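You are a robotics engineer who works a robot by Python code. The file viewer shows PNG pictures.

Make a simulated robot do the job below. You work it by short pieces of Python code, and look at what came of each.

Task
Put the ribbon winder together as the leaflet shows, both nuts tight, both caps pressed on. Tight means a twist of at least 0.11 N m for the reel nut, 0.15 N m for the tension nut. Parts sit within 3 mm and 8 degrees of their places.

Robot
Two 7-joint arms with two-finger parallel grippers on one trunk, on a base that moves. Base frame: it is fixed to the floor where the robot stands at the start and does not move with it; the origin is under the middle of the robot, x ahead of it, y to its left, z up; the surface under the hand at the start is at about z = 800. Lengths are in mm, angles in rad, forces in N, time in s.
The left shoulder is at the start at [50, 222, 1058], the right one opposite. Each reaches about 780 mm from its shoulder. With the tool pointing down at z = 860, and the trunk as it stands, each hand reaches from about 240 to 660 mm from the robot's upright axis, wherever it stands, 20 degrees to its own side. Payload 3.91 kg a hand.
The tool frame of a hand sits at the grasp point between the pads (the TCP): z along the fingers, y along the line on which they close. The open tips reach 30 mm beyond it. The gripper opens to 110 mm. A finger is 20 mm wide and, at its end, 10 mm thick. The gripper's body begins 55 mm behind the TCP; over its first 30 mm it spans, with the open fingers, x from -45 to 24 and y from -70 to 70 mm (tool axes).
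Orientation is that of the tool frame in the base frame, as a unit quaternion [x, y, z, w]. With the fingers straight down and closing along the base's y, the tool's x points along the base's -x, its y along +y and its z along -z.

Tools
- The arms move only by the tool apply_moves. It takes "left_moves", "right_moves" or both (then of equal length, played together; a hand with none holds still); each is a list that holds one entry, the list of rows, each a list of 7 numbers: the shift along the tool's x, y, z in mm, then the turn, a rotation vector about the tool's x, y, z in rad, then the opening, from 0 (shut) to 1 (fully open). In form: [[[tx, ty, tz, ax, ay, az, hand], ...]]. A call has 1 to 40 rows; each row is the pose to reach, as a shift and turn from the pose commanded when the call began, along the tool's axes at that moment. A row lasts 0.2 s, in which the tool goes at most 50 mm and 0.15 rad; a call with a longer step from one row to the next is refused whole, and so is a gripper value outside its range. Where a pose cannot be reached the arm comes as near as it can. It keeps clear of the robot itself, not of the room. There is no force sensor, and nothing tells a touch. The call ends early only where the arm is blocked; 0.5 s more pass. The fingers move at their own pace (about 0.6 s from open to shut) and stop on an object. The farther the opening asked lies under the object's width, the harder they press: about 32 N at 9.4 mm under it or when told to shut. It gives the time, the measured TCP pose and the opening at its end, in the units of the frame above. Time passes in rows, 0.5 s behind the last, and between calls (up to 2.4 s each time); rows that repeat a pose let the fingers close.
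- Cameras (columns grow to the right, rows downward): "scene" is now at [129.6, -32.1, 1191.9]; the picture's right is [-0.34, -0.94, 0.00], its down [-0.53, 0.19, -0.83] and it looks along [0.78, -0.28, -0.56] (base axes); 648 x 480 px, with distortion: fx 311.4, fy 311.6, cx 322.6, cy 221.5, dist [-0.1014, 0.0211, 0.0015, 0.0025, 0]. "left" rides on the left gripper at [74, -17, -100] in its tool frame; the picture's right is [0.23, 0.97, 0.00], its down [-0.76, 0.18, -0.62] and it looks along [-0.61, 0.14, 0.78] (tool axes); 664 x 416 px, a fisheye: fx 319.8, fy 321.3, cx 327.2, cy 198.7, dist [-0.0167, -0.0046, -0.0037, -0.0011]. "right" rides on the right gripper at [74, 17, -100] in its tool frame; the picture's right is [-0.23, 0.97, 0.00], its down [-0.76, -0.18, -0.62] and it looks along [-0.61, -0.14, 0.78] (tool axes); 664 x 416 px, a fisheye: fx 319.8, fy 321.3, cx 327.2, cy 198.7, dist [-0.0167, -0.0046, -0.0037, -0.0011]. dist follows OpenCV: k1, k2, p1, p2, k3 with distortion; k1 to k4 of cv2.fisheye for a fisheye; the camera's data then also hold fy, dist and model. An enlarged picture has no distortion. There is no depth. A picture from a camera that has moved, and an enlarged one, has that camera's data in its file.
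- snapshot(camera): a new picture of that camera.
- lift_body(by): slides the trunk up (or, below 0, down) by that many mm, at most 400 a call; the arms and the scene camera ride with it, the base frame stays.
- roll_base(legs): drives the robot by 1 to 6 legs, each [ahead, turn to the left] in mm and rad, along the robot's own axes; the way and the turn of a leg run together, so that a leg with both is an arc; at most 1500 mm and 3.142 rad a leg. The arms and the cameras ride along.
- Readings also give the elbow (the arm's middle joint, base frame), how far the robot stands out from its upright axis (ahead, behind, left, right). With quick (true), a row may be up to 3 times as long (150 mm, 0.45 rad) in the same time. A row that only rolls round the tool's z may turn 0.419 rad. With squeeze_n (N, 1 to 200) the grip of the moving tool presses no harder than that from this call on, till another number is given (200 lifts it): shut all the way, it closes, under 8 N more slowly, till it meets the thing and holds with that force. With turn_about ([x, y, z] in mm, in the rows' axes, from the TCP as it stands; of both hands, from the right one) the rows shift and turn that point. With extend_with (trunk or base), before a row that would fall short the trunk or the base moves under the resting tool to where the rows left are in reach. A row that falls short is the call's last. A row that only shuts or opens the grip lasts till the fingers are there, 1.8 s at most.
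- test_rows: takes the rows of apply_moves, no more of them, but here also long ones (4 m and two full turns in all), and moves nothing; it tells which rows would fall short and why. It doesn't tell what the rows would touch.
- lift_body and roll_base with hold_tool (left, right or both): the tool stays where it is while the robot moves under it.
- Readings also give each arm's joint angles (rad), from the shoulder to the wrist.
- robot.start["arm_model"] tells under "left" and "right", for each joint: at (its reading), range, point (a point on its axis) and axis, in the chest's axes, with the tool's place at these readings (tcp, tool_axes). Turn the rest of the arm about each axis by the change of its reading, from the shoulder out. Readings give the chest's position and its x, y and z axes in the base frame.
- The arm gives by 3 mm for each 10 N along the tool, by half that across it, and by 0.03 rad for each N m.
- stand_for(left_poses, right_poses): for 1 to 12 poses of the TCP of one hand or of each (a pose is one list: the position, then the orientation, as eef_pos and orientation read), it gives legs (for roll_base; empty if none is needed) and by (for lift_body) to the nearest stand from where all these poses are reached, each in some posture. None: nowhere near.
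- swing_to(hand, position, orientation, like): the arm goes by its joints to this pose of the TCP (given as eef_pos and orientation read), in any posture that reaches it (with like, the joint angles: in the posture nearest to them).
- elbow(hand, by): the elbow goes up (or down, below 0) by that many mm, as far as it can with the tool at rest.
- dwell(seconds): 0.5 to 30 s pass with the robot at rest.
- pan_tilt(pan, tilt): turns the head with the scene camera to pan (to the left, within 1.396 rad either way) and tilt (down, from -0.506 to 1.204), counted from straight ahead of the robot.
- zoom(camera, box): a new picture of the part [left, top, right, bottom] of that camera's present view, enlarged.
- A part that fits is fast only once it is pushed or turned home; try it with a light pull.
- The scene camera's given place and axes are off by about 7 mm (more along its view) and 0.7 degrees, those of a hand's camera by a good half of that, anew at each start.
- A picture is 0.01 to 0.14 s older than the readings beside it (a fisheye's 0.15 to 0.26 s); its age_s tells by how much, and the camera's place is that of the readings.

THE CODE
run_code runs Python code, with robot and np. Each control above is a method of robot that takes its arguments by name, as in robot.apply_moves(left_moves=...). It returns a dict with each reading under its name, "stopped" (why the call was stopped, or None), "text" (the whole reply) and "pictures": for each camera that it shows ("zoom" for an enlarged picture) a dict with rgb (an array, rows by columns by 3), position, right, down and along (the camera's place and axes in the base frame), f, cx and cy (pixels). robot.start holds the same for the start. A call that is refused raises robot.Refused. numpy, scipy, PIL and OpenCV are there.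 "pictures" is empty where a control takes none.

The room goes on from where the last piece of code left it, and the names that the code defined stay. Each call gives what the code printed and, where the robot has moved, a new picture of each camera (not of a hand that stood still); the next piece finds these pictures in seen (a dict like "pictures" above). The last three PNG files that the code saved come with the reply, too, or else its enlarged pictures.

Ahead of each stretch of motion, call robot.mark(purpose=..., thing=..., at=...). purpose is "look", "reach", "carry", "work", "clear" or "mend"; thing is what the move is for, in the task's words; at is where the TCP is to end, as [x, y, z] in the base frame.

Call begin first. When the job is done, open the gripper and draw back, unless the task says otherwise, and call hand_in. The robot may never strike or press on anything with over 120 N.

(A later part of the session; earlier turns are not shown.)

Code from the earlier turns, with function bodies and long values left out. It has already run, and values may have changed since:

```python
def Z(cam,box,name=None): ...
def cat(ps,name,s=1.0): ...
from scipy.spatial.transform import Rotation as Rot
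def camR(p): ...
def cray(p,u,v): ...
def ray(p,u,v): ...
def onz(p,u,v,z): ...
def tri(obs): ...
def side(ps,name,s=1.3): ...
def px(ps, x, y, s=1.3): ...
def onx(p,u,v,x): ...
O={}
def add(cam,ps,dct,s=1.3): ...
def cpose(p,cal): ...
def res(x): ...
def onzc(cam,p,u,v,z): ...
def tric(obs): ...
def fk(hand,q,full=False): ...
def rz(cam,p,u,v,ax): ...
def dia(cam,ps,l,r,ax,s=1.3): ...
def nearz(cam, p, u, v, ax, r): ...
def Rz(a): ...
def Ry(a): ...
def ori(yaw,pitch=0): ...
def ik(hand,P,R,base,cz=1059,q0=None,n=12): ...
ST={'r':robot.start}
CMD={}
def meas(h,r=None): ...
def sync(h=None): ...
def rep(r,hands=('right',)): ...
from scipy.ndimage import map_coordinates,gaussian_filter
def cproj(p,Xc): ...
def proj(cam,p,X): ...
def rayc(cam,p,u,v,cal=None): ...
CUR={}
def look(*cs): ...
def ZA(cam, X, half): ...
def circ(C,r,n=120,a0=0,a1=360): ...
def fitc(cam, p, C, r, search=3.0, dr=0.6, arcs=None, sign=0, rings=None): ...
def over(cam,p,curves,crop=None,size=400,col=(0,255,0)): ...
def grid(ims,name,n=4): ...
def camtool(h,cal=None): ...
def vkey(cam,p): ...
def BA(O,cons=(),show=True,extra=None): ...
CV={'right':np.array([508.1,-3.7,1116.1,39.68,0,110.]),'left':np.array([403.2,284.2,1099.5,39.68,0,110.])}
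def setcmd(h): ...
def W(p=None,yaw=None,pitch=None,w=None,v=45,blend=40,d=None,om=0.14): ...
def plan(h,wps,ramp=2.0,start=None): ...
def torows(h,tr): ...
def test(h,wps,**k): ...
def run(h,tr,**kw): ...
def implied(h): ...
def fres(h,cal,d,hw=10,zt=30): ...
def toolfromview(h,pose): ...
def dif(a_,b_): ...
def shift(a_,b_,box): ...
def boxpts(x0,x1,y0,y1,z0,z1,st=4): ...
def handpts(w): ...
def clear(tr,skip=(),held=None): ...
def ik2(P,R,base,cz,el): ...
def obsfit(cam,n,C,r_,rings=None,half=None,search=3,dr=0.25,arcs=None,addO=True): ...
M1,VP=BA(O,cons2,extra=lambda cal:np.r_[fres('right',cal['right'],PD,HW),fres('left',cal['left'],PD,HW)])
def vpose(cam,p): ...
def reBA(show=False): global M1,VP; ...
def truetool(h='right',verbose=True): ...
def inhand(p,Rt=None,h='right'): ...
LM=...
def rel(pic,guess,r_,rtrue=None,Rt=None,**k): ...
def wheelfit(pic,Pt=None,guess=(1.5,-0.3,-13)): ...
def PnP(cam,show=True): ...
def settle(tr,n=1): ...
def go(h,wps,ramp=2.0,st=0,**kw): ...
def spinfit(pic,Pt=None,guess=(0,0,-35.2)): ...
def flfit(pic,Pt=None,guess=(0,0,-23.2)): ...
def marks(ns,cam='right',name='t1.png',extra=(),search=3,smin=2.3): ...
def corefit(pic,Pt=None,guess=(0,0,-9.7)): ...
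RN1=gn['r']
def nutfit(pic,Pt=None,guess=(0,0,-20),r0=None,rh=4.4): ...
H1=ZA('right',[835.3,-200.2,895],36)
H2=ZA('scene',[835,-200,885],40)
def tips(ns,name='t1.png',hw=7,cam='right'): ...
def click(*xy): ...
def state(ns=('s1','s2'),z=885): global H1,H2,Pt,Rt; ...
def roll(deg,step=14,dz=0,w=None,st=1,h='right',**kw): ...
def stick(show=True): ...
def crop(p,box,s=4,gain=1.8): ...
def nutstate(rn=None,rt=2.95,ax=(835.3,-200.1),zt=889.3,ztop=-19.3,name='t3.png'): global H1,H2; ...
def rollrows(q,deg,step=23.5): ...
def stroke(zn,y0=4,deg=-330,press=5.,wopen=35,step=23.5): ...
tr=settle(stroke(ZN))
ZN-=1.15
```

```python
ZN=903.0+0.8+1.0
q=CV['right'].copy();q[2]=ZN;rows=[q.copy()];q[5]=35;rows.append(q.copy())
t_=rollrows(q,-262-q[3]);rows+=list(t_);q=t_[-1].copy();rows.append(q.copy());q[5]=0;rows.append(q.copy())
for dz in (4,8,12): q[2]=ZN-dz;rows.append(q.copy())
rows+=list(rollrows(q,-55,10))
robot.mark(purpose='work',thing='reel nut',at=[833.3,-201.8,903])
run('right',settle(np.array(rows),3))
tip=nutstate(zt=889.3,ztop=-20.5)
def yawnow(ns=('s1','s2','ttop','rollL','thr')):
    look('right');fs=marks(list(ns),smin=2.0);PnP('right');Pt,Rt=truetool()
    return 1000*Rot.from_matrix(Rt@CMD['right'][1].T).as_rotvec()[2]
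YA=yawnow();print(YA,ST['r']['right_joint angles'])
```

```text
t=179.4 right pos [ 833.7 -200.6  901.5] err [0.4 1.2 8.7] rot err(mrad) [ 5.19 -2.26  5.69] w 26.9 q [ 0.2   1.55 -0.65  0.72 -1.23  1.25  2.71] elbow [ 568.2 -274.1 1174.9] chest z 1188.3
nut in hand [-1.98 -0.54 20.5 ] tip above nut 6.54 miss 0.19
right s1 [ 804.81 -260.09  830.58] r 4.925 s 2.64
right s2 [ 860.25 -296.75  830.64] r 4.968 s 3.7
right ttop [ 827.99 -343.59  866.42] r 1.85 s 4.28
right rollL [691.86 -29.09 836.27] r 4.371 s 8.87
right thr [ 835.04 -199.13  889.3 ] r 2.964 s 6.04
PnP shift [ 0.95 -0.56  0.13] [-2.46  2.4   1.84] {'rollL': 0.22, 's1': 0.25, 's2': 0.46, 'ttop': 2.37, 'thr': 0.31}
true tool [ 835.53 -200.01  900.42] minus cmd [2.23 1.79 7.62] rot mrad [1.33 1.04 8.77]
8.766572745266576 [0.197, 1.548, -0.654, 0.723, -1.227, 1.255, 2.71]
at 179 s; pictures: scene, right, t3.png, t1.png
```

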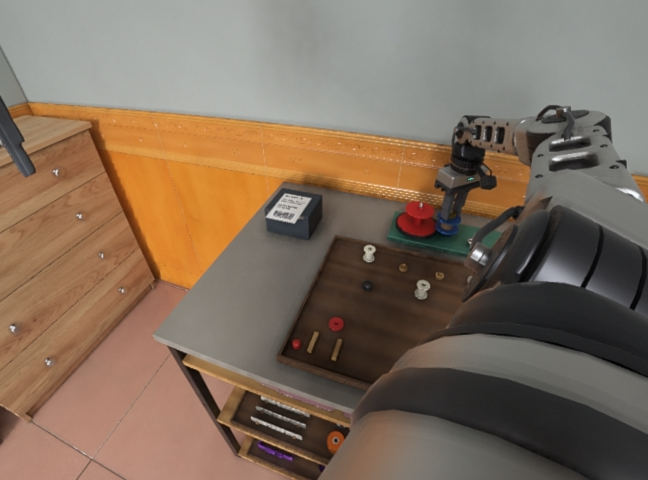

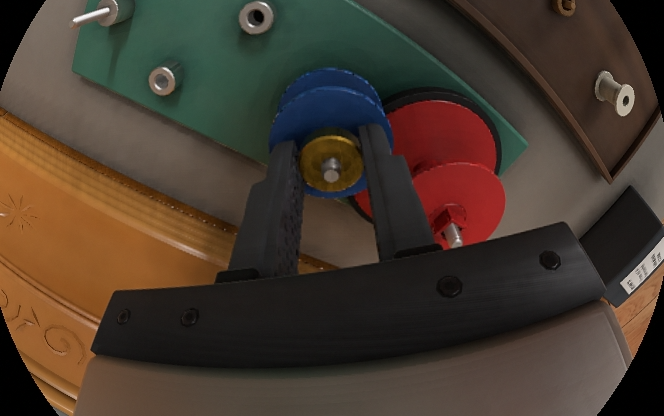

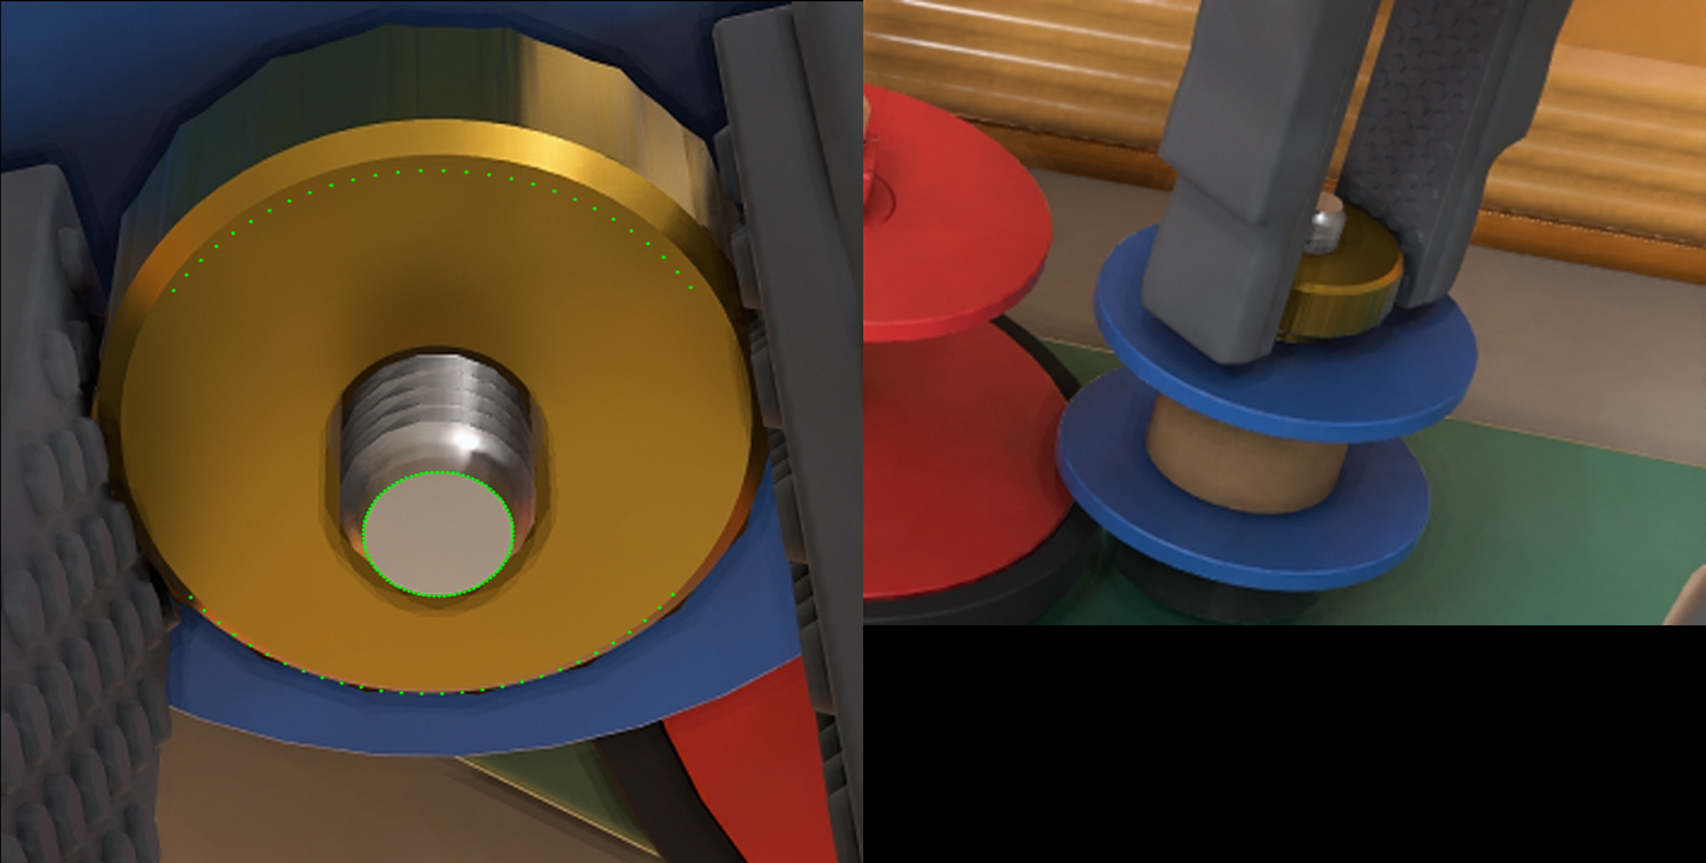

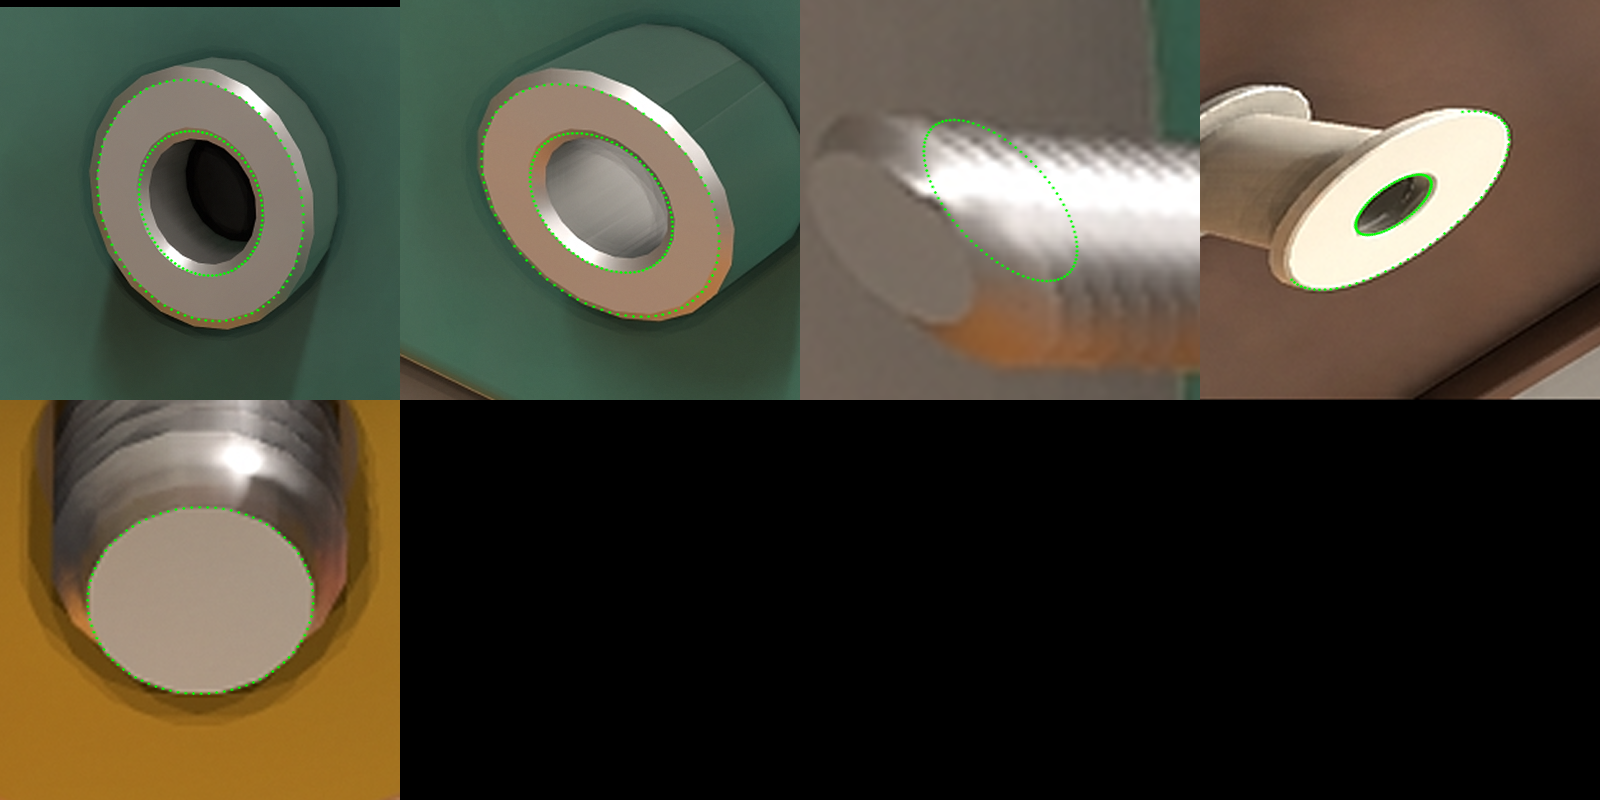

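```python
O['ttop'].pop();PnP('right');Pt,Rt=truetool();YA=1000*Rot.from_matrix(Rt@CMD['right'][1].T).as_rotvec()[2]
def phase(pic,C,r_,N,arcs,amp=0.6):
    # turn (deg, mod 360/N) of a polygonal rim, in base axes
    o,_=vpose('right',pic);az=np.degrees(np.arctan2(o[1]-C[1],o[0]-C[0]));th=np.radians(np.concatenate([np.arange(a0,a1,.5) for a0,a1 in arcs])+az)
    rr=r_+np.linspace(-amp,amp,49);P=C+np.stack([np.outer(np.cos(th),rr),np.outer(np.sin(th),rr),np.zeros((len(th),49))],-1)
    uv=proj('right',pic,P.reshape(-1,3));im=pic['rgb'].astype(float)
    v=np.stack([map_coordinates(gaussian_filter(im[...,k],.8),uv.T[::-1],order=1) for k in range(3)],-1).reshape(len(th),49,3)
    g=np.linalg.norm(np.diff(v,axis=1),axis=2)**4;e_=(g*(rr[1:]+rr[:-1])/2).sum(1)/g.sum(1);e_=e_-gaussian_filter(e_,20)
    out={}
    for n in N:
        c_=np.mean(e_*np.exp(1j*n*th));out[n]=(round(float(abs(c_)*2),3),round(float(np.degrees(np.angle(c_))/n%(360/n)),2))
    return out
def phases():
    z=ZA('right',[835.3,-200.1,875],34);z2=ZA('right',[835.3,-200.1,886],17)
    gf=fitc('right',z,[835.3,-200.1,864],28.8,search=1.5,dr=.3,arcs=[(-70,70)]);gt=fitc('right',z2,M1['thr'],2.95,search=1,dr=.1)
    pf=phase(z,gf['C'],gf['r'],range(20,65),[(-70,70)],.5);n=max(pf,key=lambda k:pf[k][0]);print('flange',n,pf[n],gf['C'])
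    pt=phase(z2,gt['C'],gt['r'],range(10,33),[(0,360)],.2);n=max(pt,key=lambda k:pt[k][0]);print('thread',n,pt[n])
    return z2
ZA_=phases()
Y=[YA]
for dg in (2,-4):
    q=CV['right'].copy();q[3]+=dg;run('right',settle(np.array([q]),3))
    Y.append(yawnow(('s1','s2','rollL','thr')));zz=phases();print(ST['r']['right_joint angles'])
print(Y)
```

```text
PnP shift [ 0.68 -1.02 -0.54] [1.44 0.25 1.49] {'rollL': 0.08, 's1': 0.12, 's2': 0.06, 'thr': 0.04}
true tool [ 835.48 -200.13  900.03] minus cmd [2.18 1.67 7.23] rot mrad [ 5.22 -1.12  8.41]
flange 40 (0.042, 6.47) [ 835.25 -199.87  864.  ]
thread 16 (0.016, 18.0)
t=180.3 right pos [ 833.7 -200.5  901.1] err [0.4 1.3 8.3] rot err(mrad) [ 5.99 -4.01  4.95] w 26.5 q [ 0.19  1.55 -0.66  0.73 -1.21  1.24  2.68] elbow [ 569.  -273.8 1174.9] chest z 1188.3
right s1 [ 806.09 -259.99  830.58] r 4.93 s 2.58
right s2 [ 861.59 -296.66  830.64] r 4.972 s 3.67
right rollL [692.84 -28.45 836.27] r 4.385 s 8.86
right thr [ 836.41 -198.81  889.3 ] r 2.971 s 5.98
PnP shift [-0.48 -1.17 -0.89] [1.33 0.43 1.37] {'rollL': 0.07, 's1': 0.09, 's2': 0.04, 'thr': 0.04}
true tool [ 835.59 -200.06  899.49] minus cmd [2.29 1.74 6.69] rot mrad [ 8.6  -3.41  5.51]
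flange 40 (0.041, 7.18) [ 835.29 -199.87  864.  ]
thread 16 (0.017, 18.11)
[0.187, 1.553, -0.66, 0.73, -1.211, 1.244, 2.679]
t=181.2 right pos [ 833.6 -200.6  901. ] err [0.3 1.2 8.2] rot err(mrad) [ 7.25 -7.97  3.83] w 26.5 q [ 0.18  1.56 -0.66  0.73 -1.2   1.24  2.75] elbow [ 566.8 -273.8 1174.8] chest z 1188.3
right s1 [ 806.12 -259.85  830.58] r 4.91 s 2.75
right s2 [ 861.25 -296.54  830.64] r 4.945 s 3.64
right rollL [694.49 -30.45 836.27] r 4.327 s 8.73
right thr [ 835.91 -199.4   889.3 ] r 2.941 s 5.99
PnP shift [-0.51 -1.3   0.48] [2.18 2.21 3.52] {'rollL': 0.09, 's1': 0.08, 's2': 0.09, 'thr': 0.0}
true tool [ 835.42 -200.16  899.6 ] minus cmd [2.12 1.64 6.8 ] rot mrad [ 9.98 -5.21  8.26]
flange 40 (0.04, 3.2) [ 835.21 -199.87  864.  ]
thread 16 (0.017, 14.48)
[0.178, 1.559, -0.663, 0.735, -1.197, 1.237, 2.745]
[np.float64(8.414402606165407), np.float64(5.506726790410107), np.float64(8.259385025302539)]
at 181 s; pictures: scene, t1.png
```

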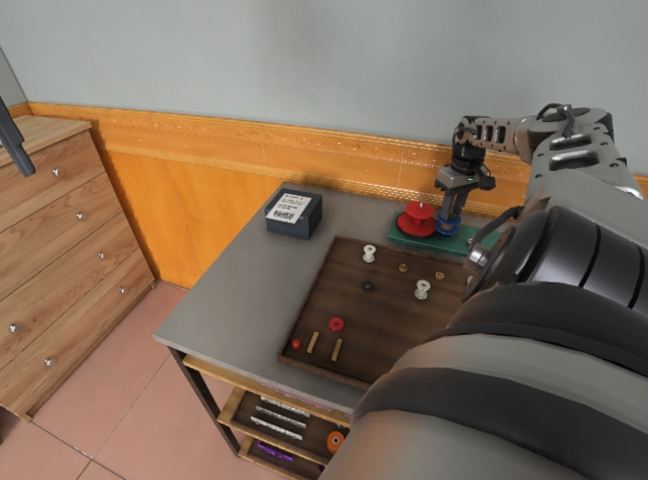

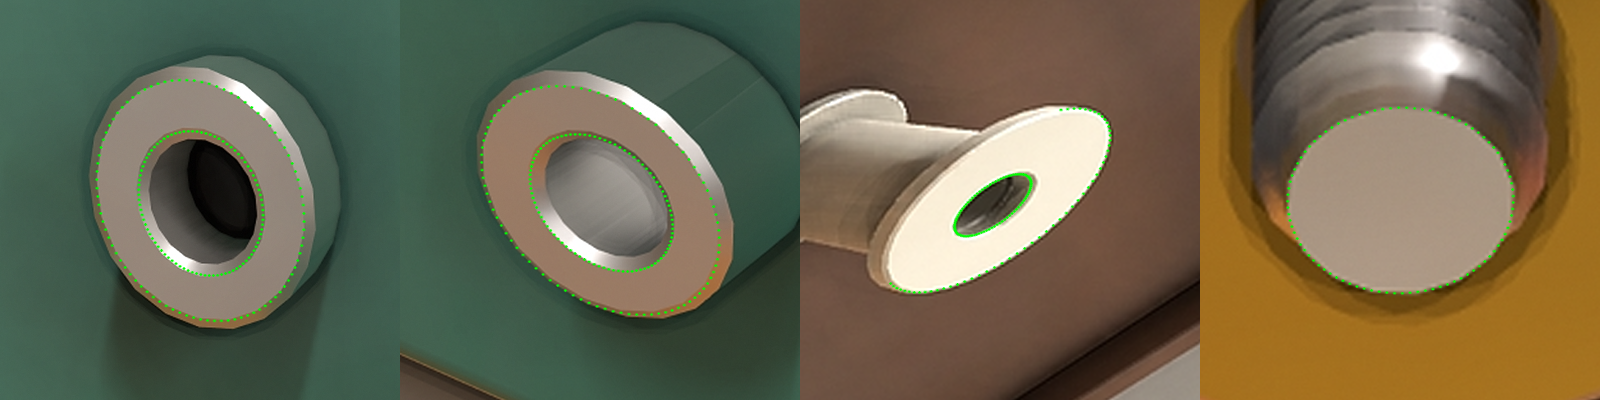

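```python
q=CV['right'].copy();q[2]=900.3;q[0]-=0.3;rows=[q.copy()];q[5]=35;rows.append(q.copy());q[2]=904.3;rows+=[q.copy(),q.copy()];q[5]=0;rows.append(q.copy())
robot.mark(purpose='reach',thing='reel nut',at=q[:3].tolist())
run('right',np.array(rows))
look('scene','right');fs=marks(['s1','s2','rollL','thr'],smin=2);PnP('right');Pt,Rt=truetool()
print('thread tip in hand',M1['thr']-Pt, 'bottom rel',818.2-Pt[2])
BOT=818.2-Pt[2]
H1=Z('right',[296,120,366,202]);H2=ZA('scene',[835.3,-200,860],45);side([H1,H2],'t2.png')
```

```text
t=182.6 right pos [ 833.  -200.7  903.1] err [-0.   1.1 -1.2] rot err(mrad) [-1.17 -2.57  8.28] w 26.5 q [ 0.17  1.58 -0.67  0.76 -1.19  1.24  2.76] elbow [ 570.1 -275.6 1178.4] chest z 1186.9
right s1 [ 806.71 -259.69  830.58] r 4.943 s 2.72
right s2 [ 862.39 -296.34  830.64] r 4.977 s 3.5
right rollL [692.7  -28.   836.27] r 4.386 s 8.72
right thr [ 836.47 -198.15  889.3 ] r 2.995 s 6.03
PnP shift [-0.14 -1.58 -1.13] [ 1.3   4.14 -0.81] {'rollL': 0.18, 's1': 0.16, 's2': 0.09, 'thr': 0.15}
true tool [ 835.22 -200.29  903.16] minus cmd [ 2.22  1.51 -1.14] rot mrad [3.8  2.48 8.82]
thread tip in hand [  0.08   0.19 -13.86] bottom rel -84.96368990165138
at 183 s; pictures: scene, right, t1.png, t2.png
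```

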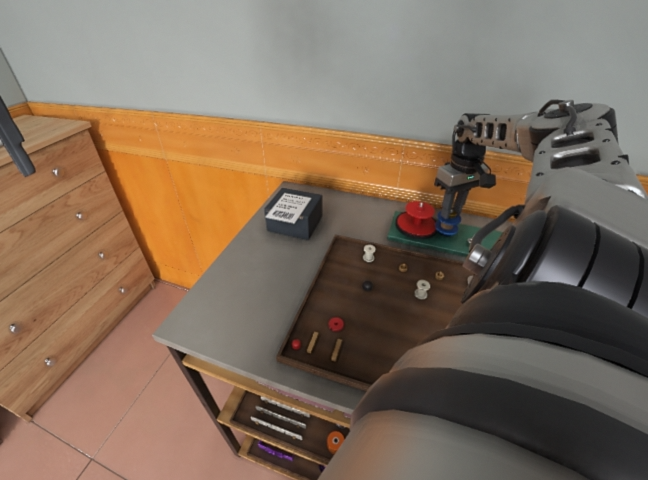

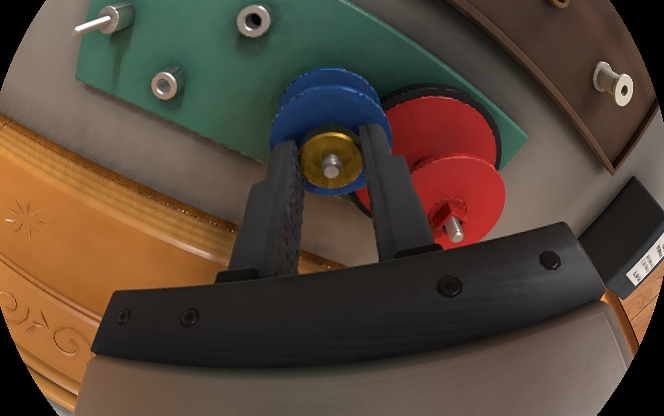

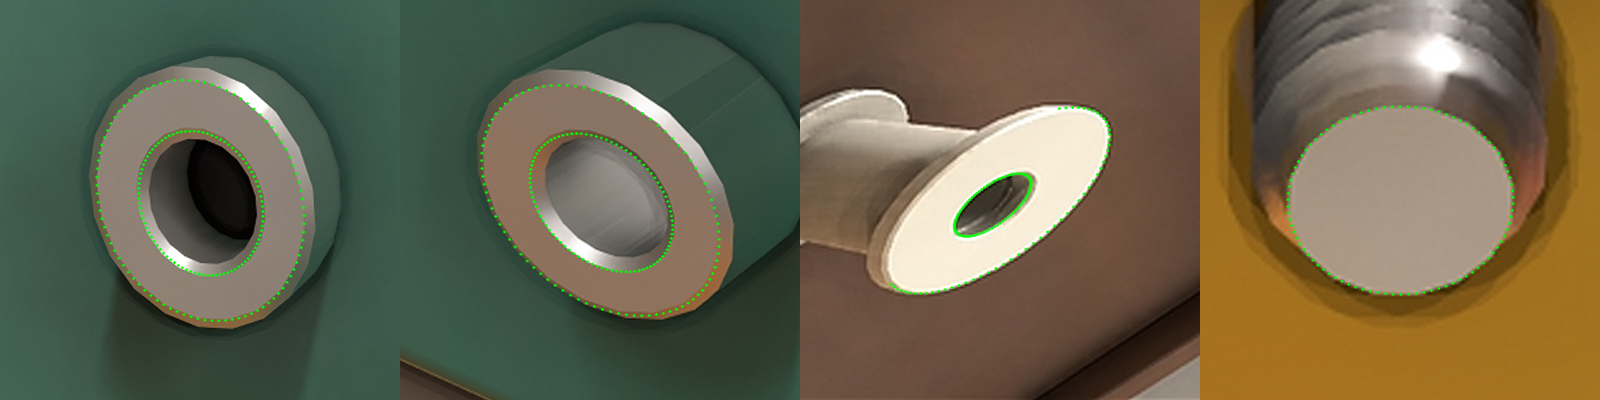

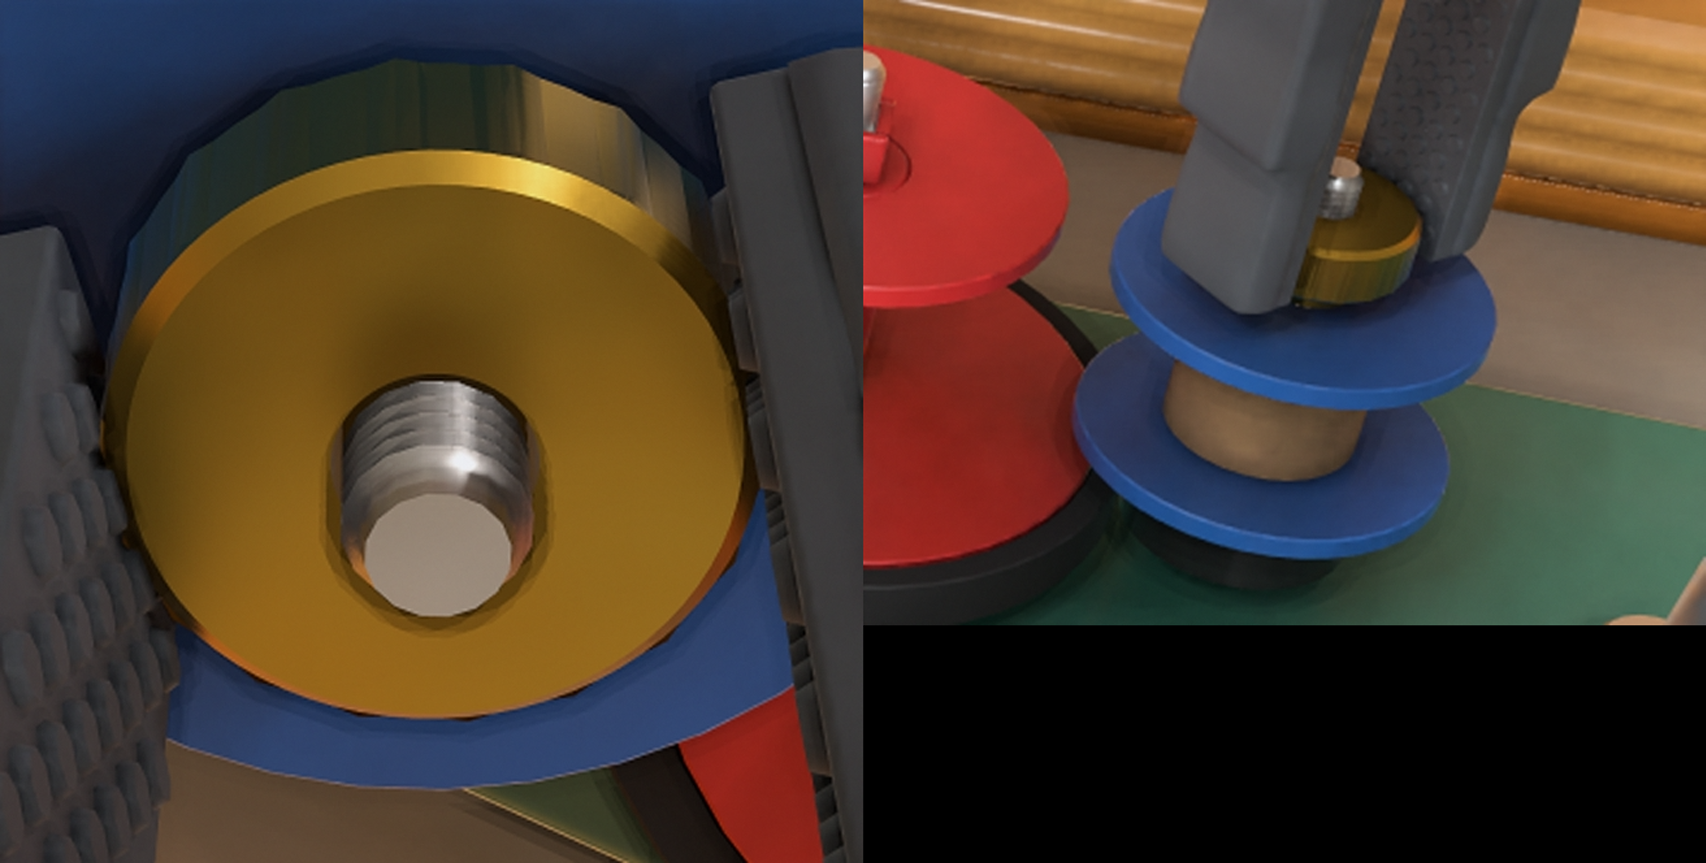

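```python
import inspect
look('scene','right')
from PIL import Image
Image.fromarray(CUR['scene']['rgb']).resize((1296,960)).save('t1.png')
Image.fromarray(CUR['right']['rgb']).resize((1328,832)).save('t2.png')
print(M1.keys()); print({k:np.round(v,1) for k,v in M1.items()})
print(LM)
```

```text
dict_keys(['felt', 'spool', 'blue1', 'rollL', 'washL', 'trayFL', 'p1b', 'p2b', 'handle', 'pinA', 'pinB', 'nut2', 'nut1', 'cpin', 'csq', 'core', 'spin', 'washR', 'peg', 'disc2', 'rollR', 'blue2', 'disc1', 's1', 's2', 'ttop', 'p2t', 'p1t', 'fA', 'fB', 'wU', 'wL', 'thr'])
{'felt': array([491.8,  -9.6, 812.6]), 'spool': array([ 518.4, -107.4,  870.3]), 'blue1': array([ 681. , -112.2,  820.9]), 'rollL': array([692.2, -30.2, 836.3]), 'washL': array([678.7,  44.2, 809.1]), 'trayFL': array([739.8,  66.8, 815.6]), 'p1b': array([ 836.8, -126.7,  815.7]), 'p2b': array([ 835.1, -200. ,  815.7]), 'handle': array([ 411.1, -288.2,  836.9]), 'pinA': array([ 444.5, -320.9,  863.1]), 'pinB': array([ 444.2, -376.1,  862.5]), 'nut2': array([ 479.2, -385.1,  822.2]), 'nut1': array([ 475. , -269.3,  822.1]), 'cpin': array([ 485.9, -339.9,  855.6]), 'csq': array([ 528.7, -343.9,  815. ]), 'core': array([ 554.3, -292.4,  832.8]), 'spin': array([ 511.5, -217.3,  878.4]), 'washR': array([ 607.4, -274.5,  809.2]), 'peg': array([ 679.3, -377.5,  821.1]), 'disc2': array([ 679.9, -322.6,  820.6]), 'rollR': array([ 618.6, -157. ,  836.4]), 'blue2': array([ 680.2, -192.5,  821. ]), 'disc1': array([ 680. , -267.4,  820.7]), 's1': array([ 805.5, -260.8,  830.6]), 's2': array([ 860.6, -297.2,  830.6]), 'ttop': array([ 831.2, -346.6,  866.4]), 'p2t': array([ 834.9, -200. ,  858.8]), 'p1t': array([ 837. , -126.6,  892.7]), 'fA': array([ 617.5, -294. ,  840.8]), 'fB': array([ 598. , -258.2,  840.9]), 'wU': array([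 516.9, -106.8,  862.9]), 'wL': array([ 516.9, -106.9,  818.3]), 'thr': array([ 835.3, -200.1,  889.3])}
{'s1': (4.95, [(8.25, 0, None)]), 's2': (4.95, [(8.25, 0, None)]), 'p1t': (2.0, []), 'p2t': (1.3, []), 'ttop': (2.0, []), 'washL': (4.4, [(11, 0, [(70, 290)])]), 'rollL': (4.4, [(13, 0, [(70, 290)])]), 'rollR': (4.4, [(13, 0, [(70, 290)])]), 'felt': (3.4, [(13.8, 0, [(70, 290)])]), 'core': (6.4, [(14.9, 0, [(70, 290)])]), 'nut1': (4.3, []), 'nut2': (3.3, []), 'spin': (2.6, []), 'thr': (2.95, []), 'handle': (3.3, []), 'pinA': (2.1, []), 'pinB': (2.1, []), 'cpin': (1.4, [])}
at 183 s; pictures: t1.png, t2.png
```

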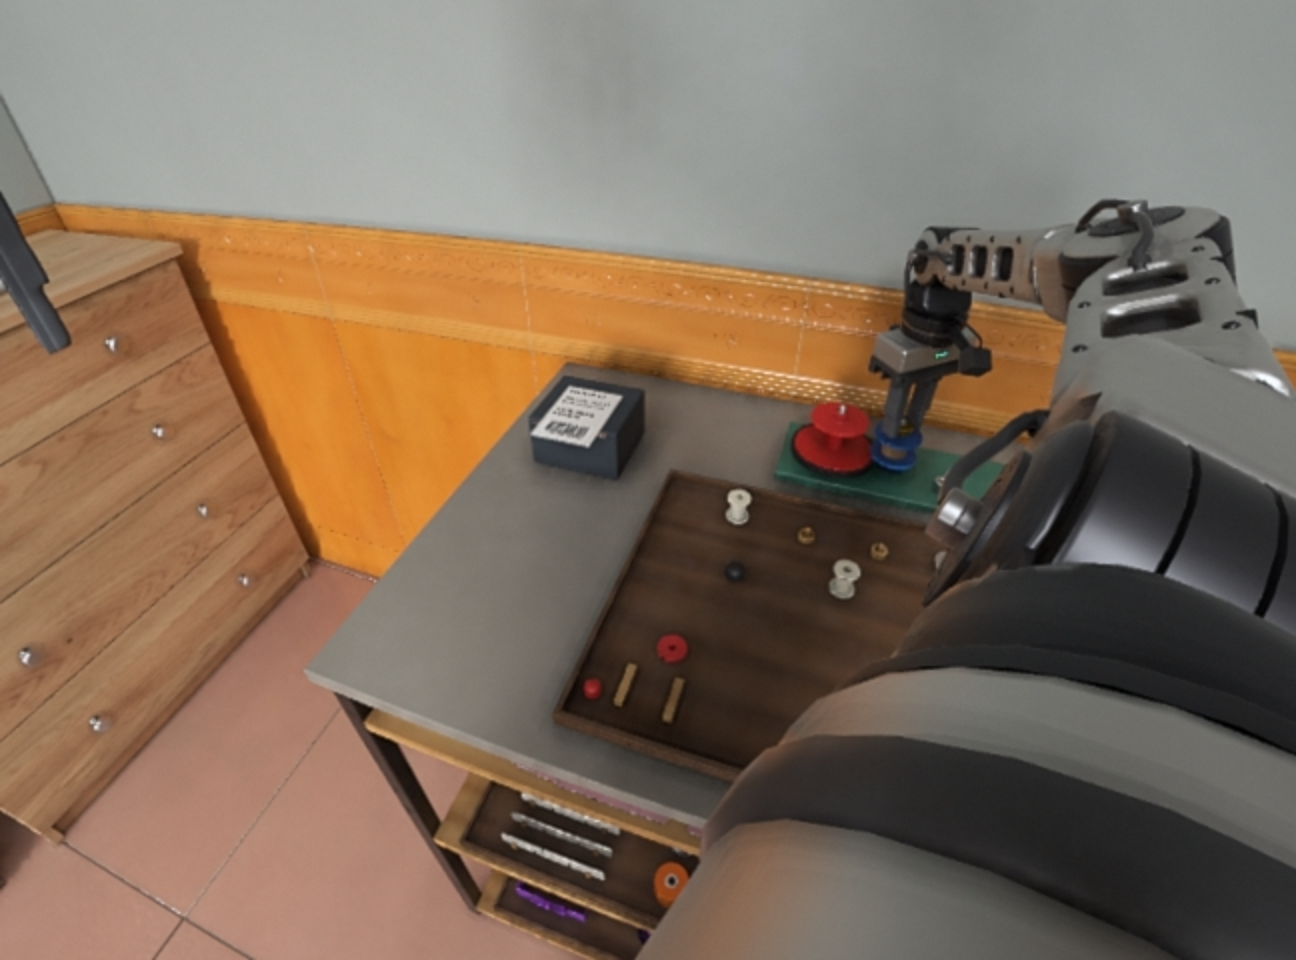

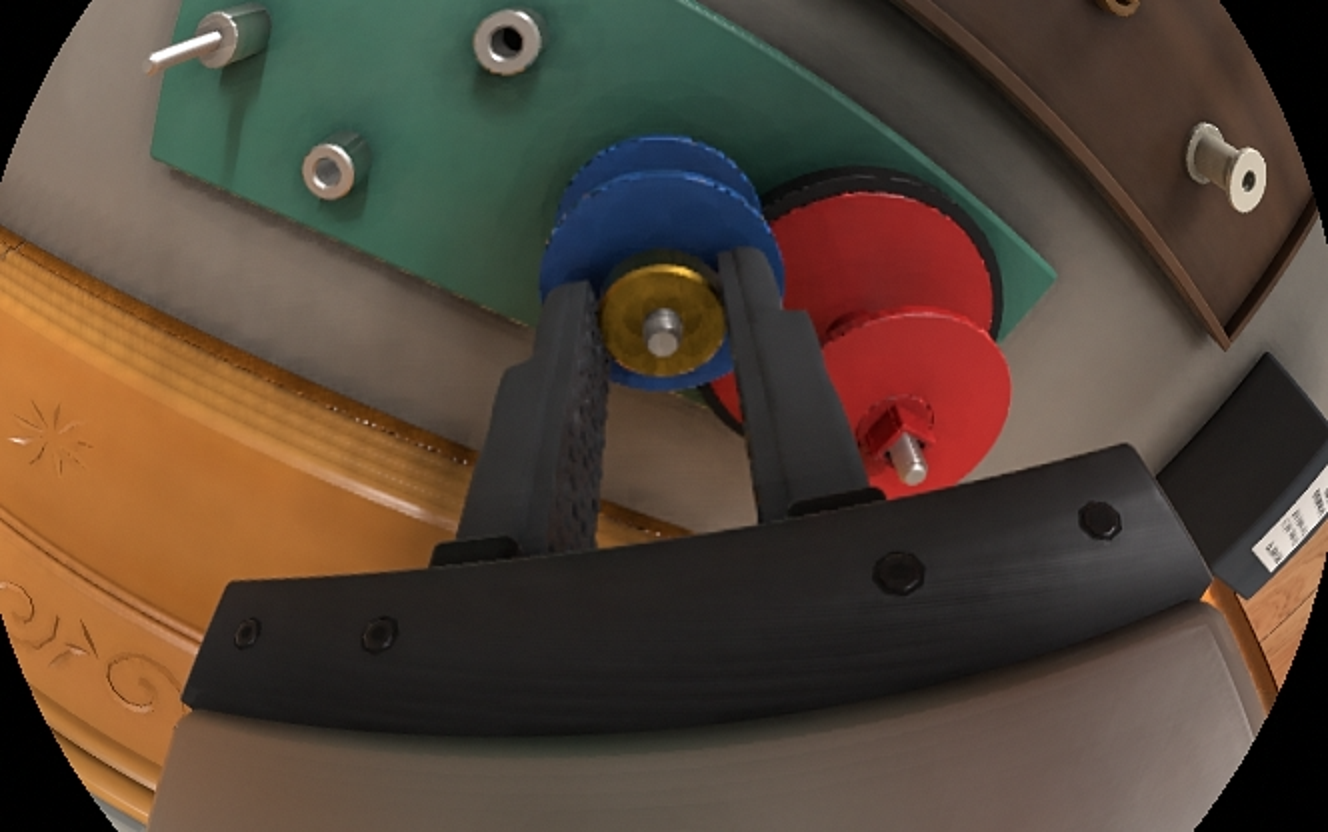

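```python
heldreel=np.array([[r_*np.cos(a),r_*np.sin(a),z] for r_,z in((18,85),(29,70),(29,37)) for a in np.linspace(0,6.283,24)])
wps=[W(d=[0,0,12],v=8,blend=0),W([833,-201.8,965],v=25,blend=14),W([640,-258,945],yaw=-235,blend=35),W([618.5,-265.3,897],yaw=-230,v=25)]
tr=plan('right',wps);print(np.round(tr,1));test('right',wps)
clear(tr,skip=('spindle','spindleT','fl1','fl2','core'),held=heldreel)
z=ZA('scene',[620,-265,807],80);Image.fromarray(z['rgb']).save('t1.png')
```

```text
[[ 833.  -201.8  906.1 -319.     0.     0. ]
 [ 833.  -201.8  911.6 -319.     0.     0. ]
 [ 833.  -201.8  925.4 -319.     0.     0. ]
 [ 833.  -201.8  949.2 -319.     0.     0. ]
 [ 820.4 -205.5  963.7 -313.5    0.     0. ]
 [ 802.9 -210.6  961.9 -305.9    0.     0. ]
 [ 785.3 -215.7  960.1 -298.2    0.     0. ]
 [ 767.7 -220.8  958.2 -290.6    0.     0. ]
 [ 750.1 -225.9  956.4 -282.9    0.     0. ]
 [ 732.5 -231.1  954.6 -275.3    0.     0. ]
 [ 714.9 -236.2  952.8 -267.6    0.     0. ]
 [ 697.3 -241.3  950.9 -260.     0.     0. ]
 [ 679.8 -246.4  949.1 -252.3    0.     0. ]
 [ 662.  -251.6  946.5 -244.6    0.     0. ]
 [ 643.  -257.3  938.1 -237.     0.     0. ]
 [ 627.7 -262.2  917.6 -232.1    0.     0. ]
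 [ 620.8 -264.5  902.1 -230.5    0.     0. ]
 [ 618.5 -265.3  897.  -230.     0.     0. ]]
18 rows
every row is in reach
clearance [('wheel', 2.6), ('wheelU', 10.7), ('disc1', 15.7), ('s1', 27.4), ('wheelS', 37.7)]
at 183 s; pictures: scene, t1.png
```

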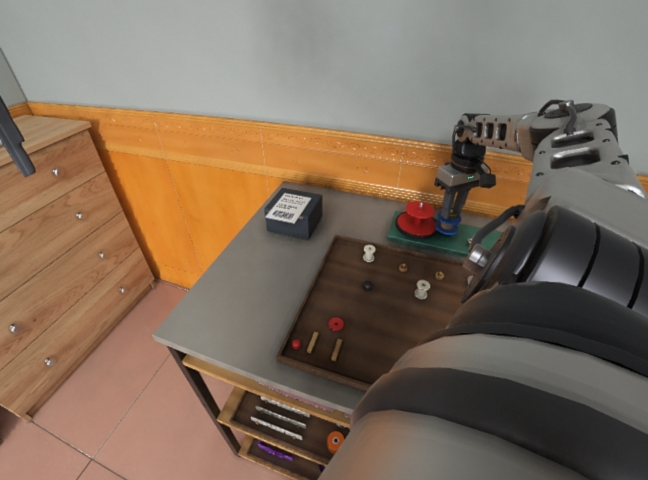

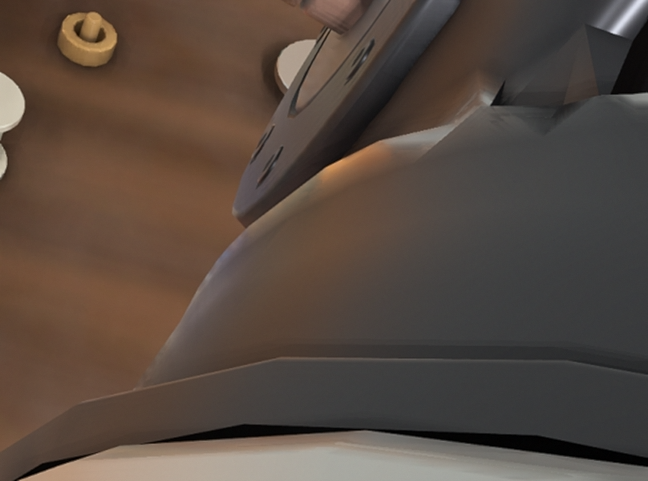

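```python
REF0=Z('right',[286,120,376,200]);CVSEAT=CV['right'].copy();QSEAT=np.array(ST['r']['right_joint angles']);print(QSEAT,ST['r']['chest position'])
robot.mark(purpose='carry',thing='reel with its nut, to the tray floor to hold the spindle while tightening',at=[615,-252,897])
wps=[W(d=[0,0,12],v=7,blend=0),W([833,-201.8,966],v=22,blend=10),W([634,-247,945],yaw=-235,blend=35),W([613.5,-252.3,897.5],yaw=-230,v=25)]
go('right',wps,st=1)
look('scene','right');fs=marks(['rollR','s1','s2','nut2','handle']);
```

```text
[ 0.17  1.58 -0.67  0.76 -1.19  1.24  2.76] [57.2, -158.6, 1186.9]
t=186.8 right pos [ 614.1 -252.9  897.2] err [ 0.6 -0.6 -0.3] rot err(mrad) [0.85 1.81 7.99] w 26.5 q [ 0.55  2.22 -1.59  1.99 -1.22  0.57  1.66] elbow [ 486.2 -352.2 1325.7] chest z 1186.4
right rollR [ 618.98 -160.1   836.39] r 4.436 s 0.87
rollR rejected
s1 out of view
s2 out of view
right nut2 [ 478.93 -385.75  822.22] r 3.406 s 9.99
right handle [ 408.3  -286.81  836.85] r 3.15 s 3.26
at 187 s; pictures: scene, right, t1.png
```

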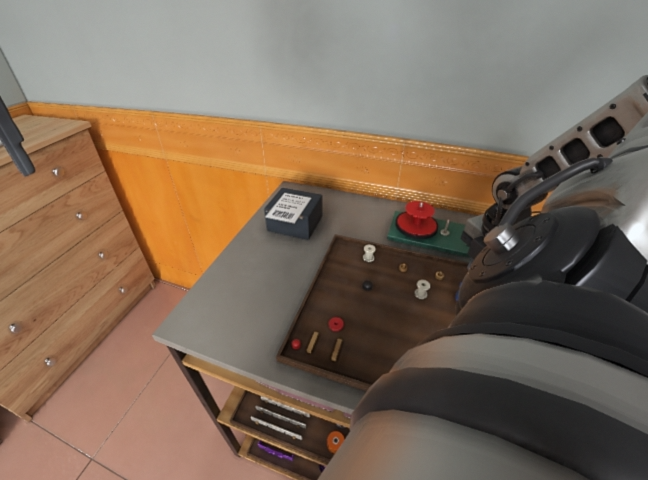

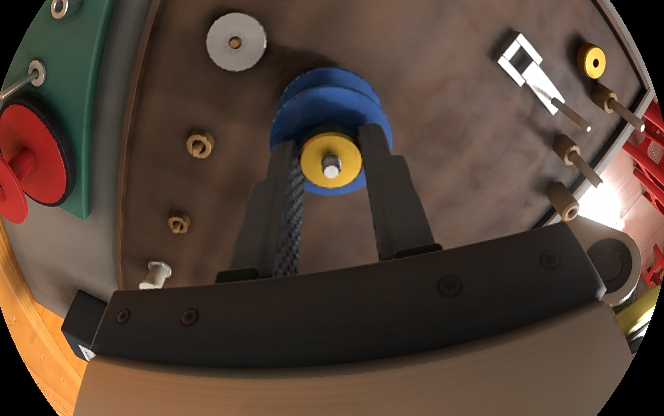

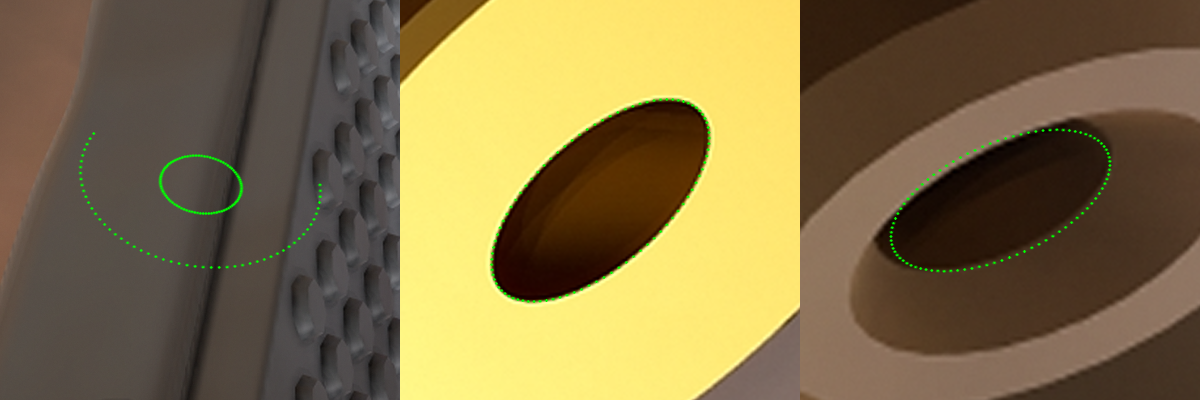

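```python
O['handle'].pop()
RH=ori(-180)
def inphase(name='t1.png',show=True):
    a=inhand(Z('right',[264,70,400,200]),RH);b=inhand(Z('right',[296,128,366,198]),RH);c=inhand(Z('right',[311,146,351,186]),RH)
    gn=fitc('right',b,[0,0,-20.5],RN1,search=2,dr=.3,arcs=[(125,235),(-55,55)])
    gt=fitc('right',c,[0,0,-13.9],2.95,search=1.5,dr=.1)
    gf=fitc('right',a,[0,0,-36.7],28.8,search=1.5,dr=.3,arcs=[(115,245)])
    print('nut',gn['C'],round(gn['r'],2),'tip',gt['C'],'flange',gf['C'],round(gf['r'],2))
    pf=phase(a,gf['C'],gf['r'],[40],[(125,235)],.5);pt=phase(c,gt['C'],gt['r'],[16],[(0,360)],.2)
    pn=phase(b,gn['C'],gn['r'],[20,24,32,40],[(-55,55)],.4)
    print('flange',pf,'thread',pt,'nut',pn)
    if show: side([a,b,c],name,1.0)
    return a,b,c
PH0=inphase()
```

```text
nut [  0.17  -0.13 -20.5 ] 12.94 tip [ -0.04  -0.14 -13.9 ] flange [ -0.76   0.17 -36.7 ] 28.75
flange {40: (0.006, 2.96)} thread {16: (0.022, 18.24)} nut {20: (0.001, 3.96), 24: (0.001, 1.3), 32: (0.001, 8.7), 40: (0.002, 4.38)}
at 187 s; pictures: t1.png
```

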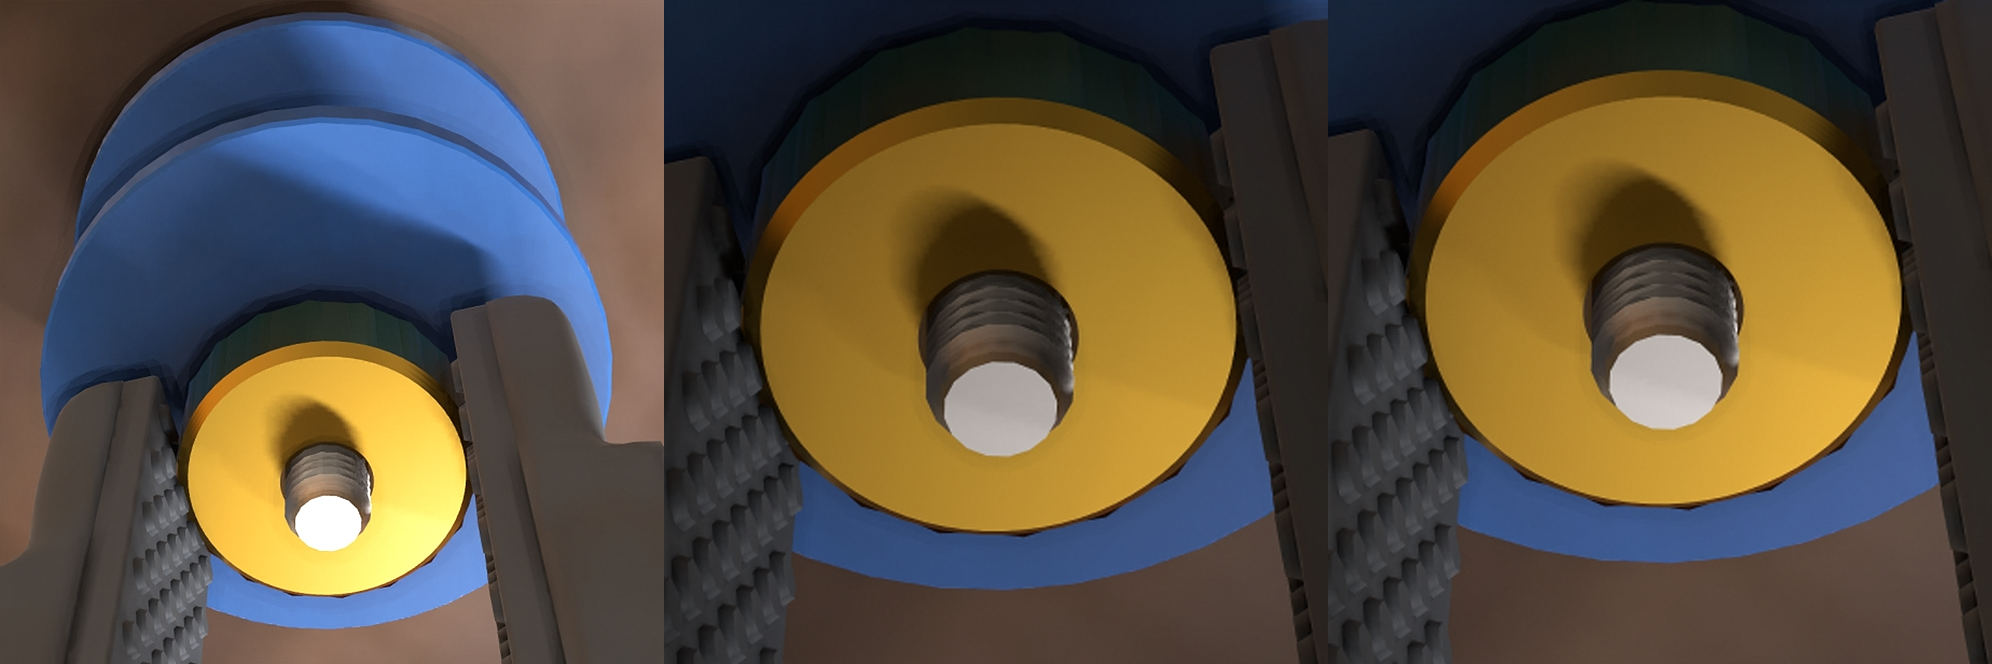

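```python
def inphase(name='t1.png',show=True):
    a=inhand(Z('right',[264,70,400,200]),RH);b=inhand(Z('right',[296,128,366,198]),RH)
    gn=fitc('right',b,[0,0,-20.5],RN1,search=2,dr=.3,arcs=[(125,235),(-55,55)])
    gt=fitc('right',b,[0,0,-13.9],2.95,search=1.5,dr=.1)
    gf=fitc('right',a,[0,0,-36.7],28.0,search=1.5,dr=.5,arcs=[(-70,70)])
    print('nut',gn['C'],round(gn['r'],2),'tip',gt['C'],'flange',gf['C'],round(gf['r'],2))
    pf=phase(a,gf['C'],gf['r'],[32,40,48],[(-65,65)],.4);pt=phase(b,gt['C'],gt['r'],[16],[(0,360)],.2)
    print('flange',pf,'thread',pt)
    if show: side([a,b],name,1.3)
    return a,b
PH0=inphase(show=False)
robot.mark(purpose='work',thing='reel nut: press the spindle on the tray floor and turn the nut tight',at=[614,-252,891])
go('right',[W([613.5,-252.3,885.3],v=4)],ramp=1,st=1)
PH1=inphase()
```

```text
nut [  0.17  -0.13 -20.5 ] 12.94 tip [ -0.04  -0.14 -13.9 ] flange [  1.17  -0.43 -36.7 ] 28.34
flange {32: (0.008, 2.43), 40: (0.042, 6.8), 48: (0.009, 3.61)} thread {16: (0.021, 18.46)}
t=188.3 right pos [ 614.4 -252.3  892.2] err [0.9 0.  6.9] rot err(mrad) [ 0.97 -2.66  7.99] w 26.5 q [ 0.55  2.2  -1.6   1.98 -1.23  0.55  1.67] elbow [ 492.1 -353.6 1322.3] chest z 1187.2
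nut [ -0.31  -0.02 -20.5 ] 13.03 tip [ -0.57   0.09 -13.9 ] flange [  0.76  -0.45 -36.7 ] 28.45
flange {32: (0.006, 1.23), 40: (0.042, 6.21), 48: (0.007, 2.5)} thread {16: (0.021, 18.2)}
at 188 s; pictures: scene, right, t1.png
```

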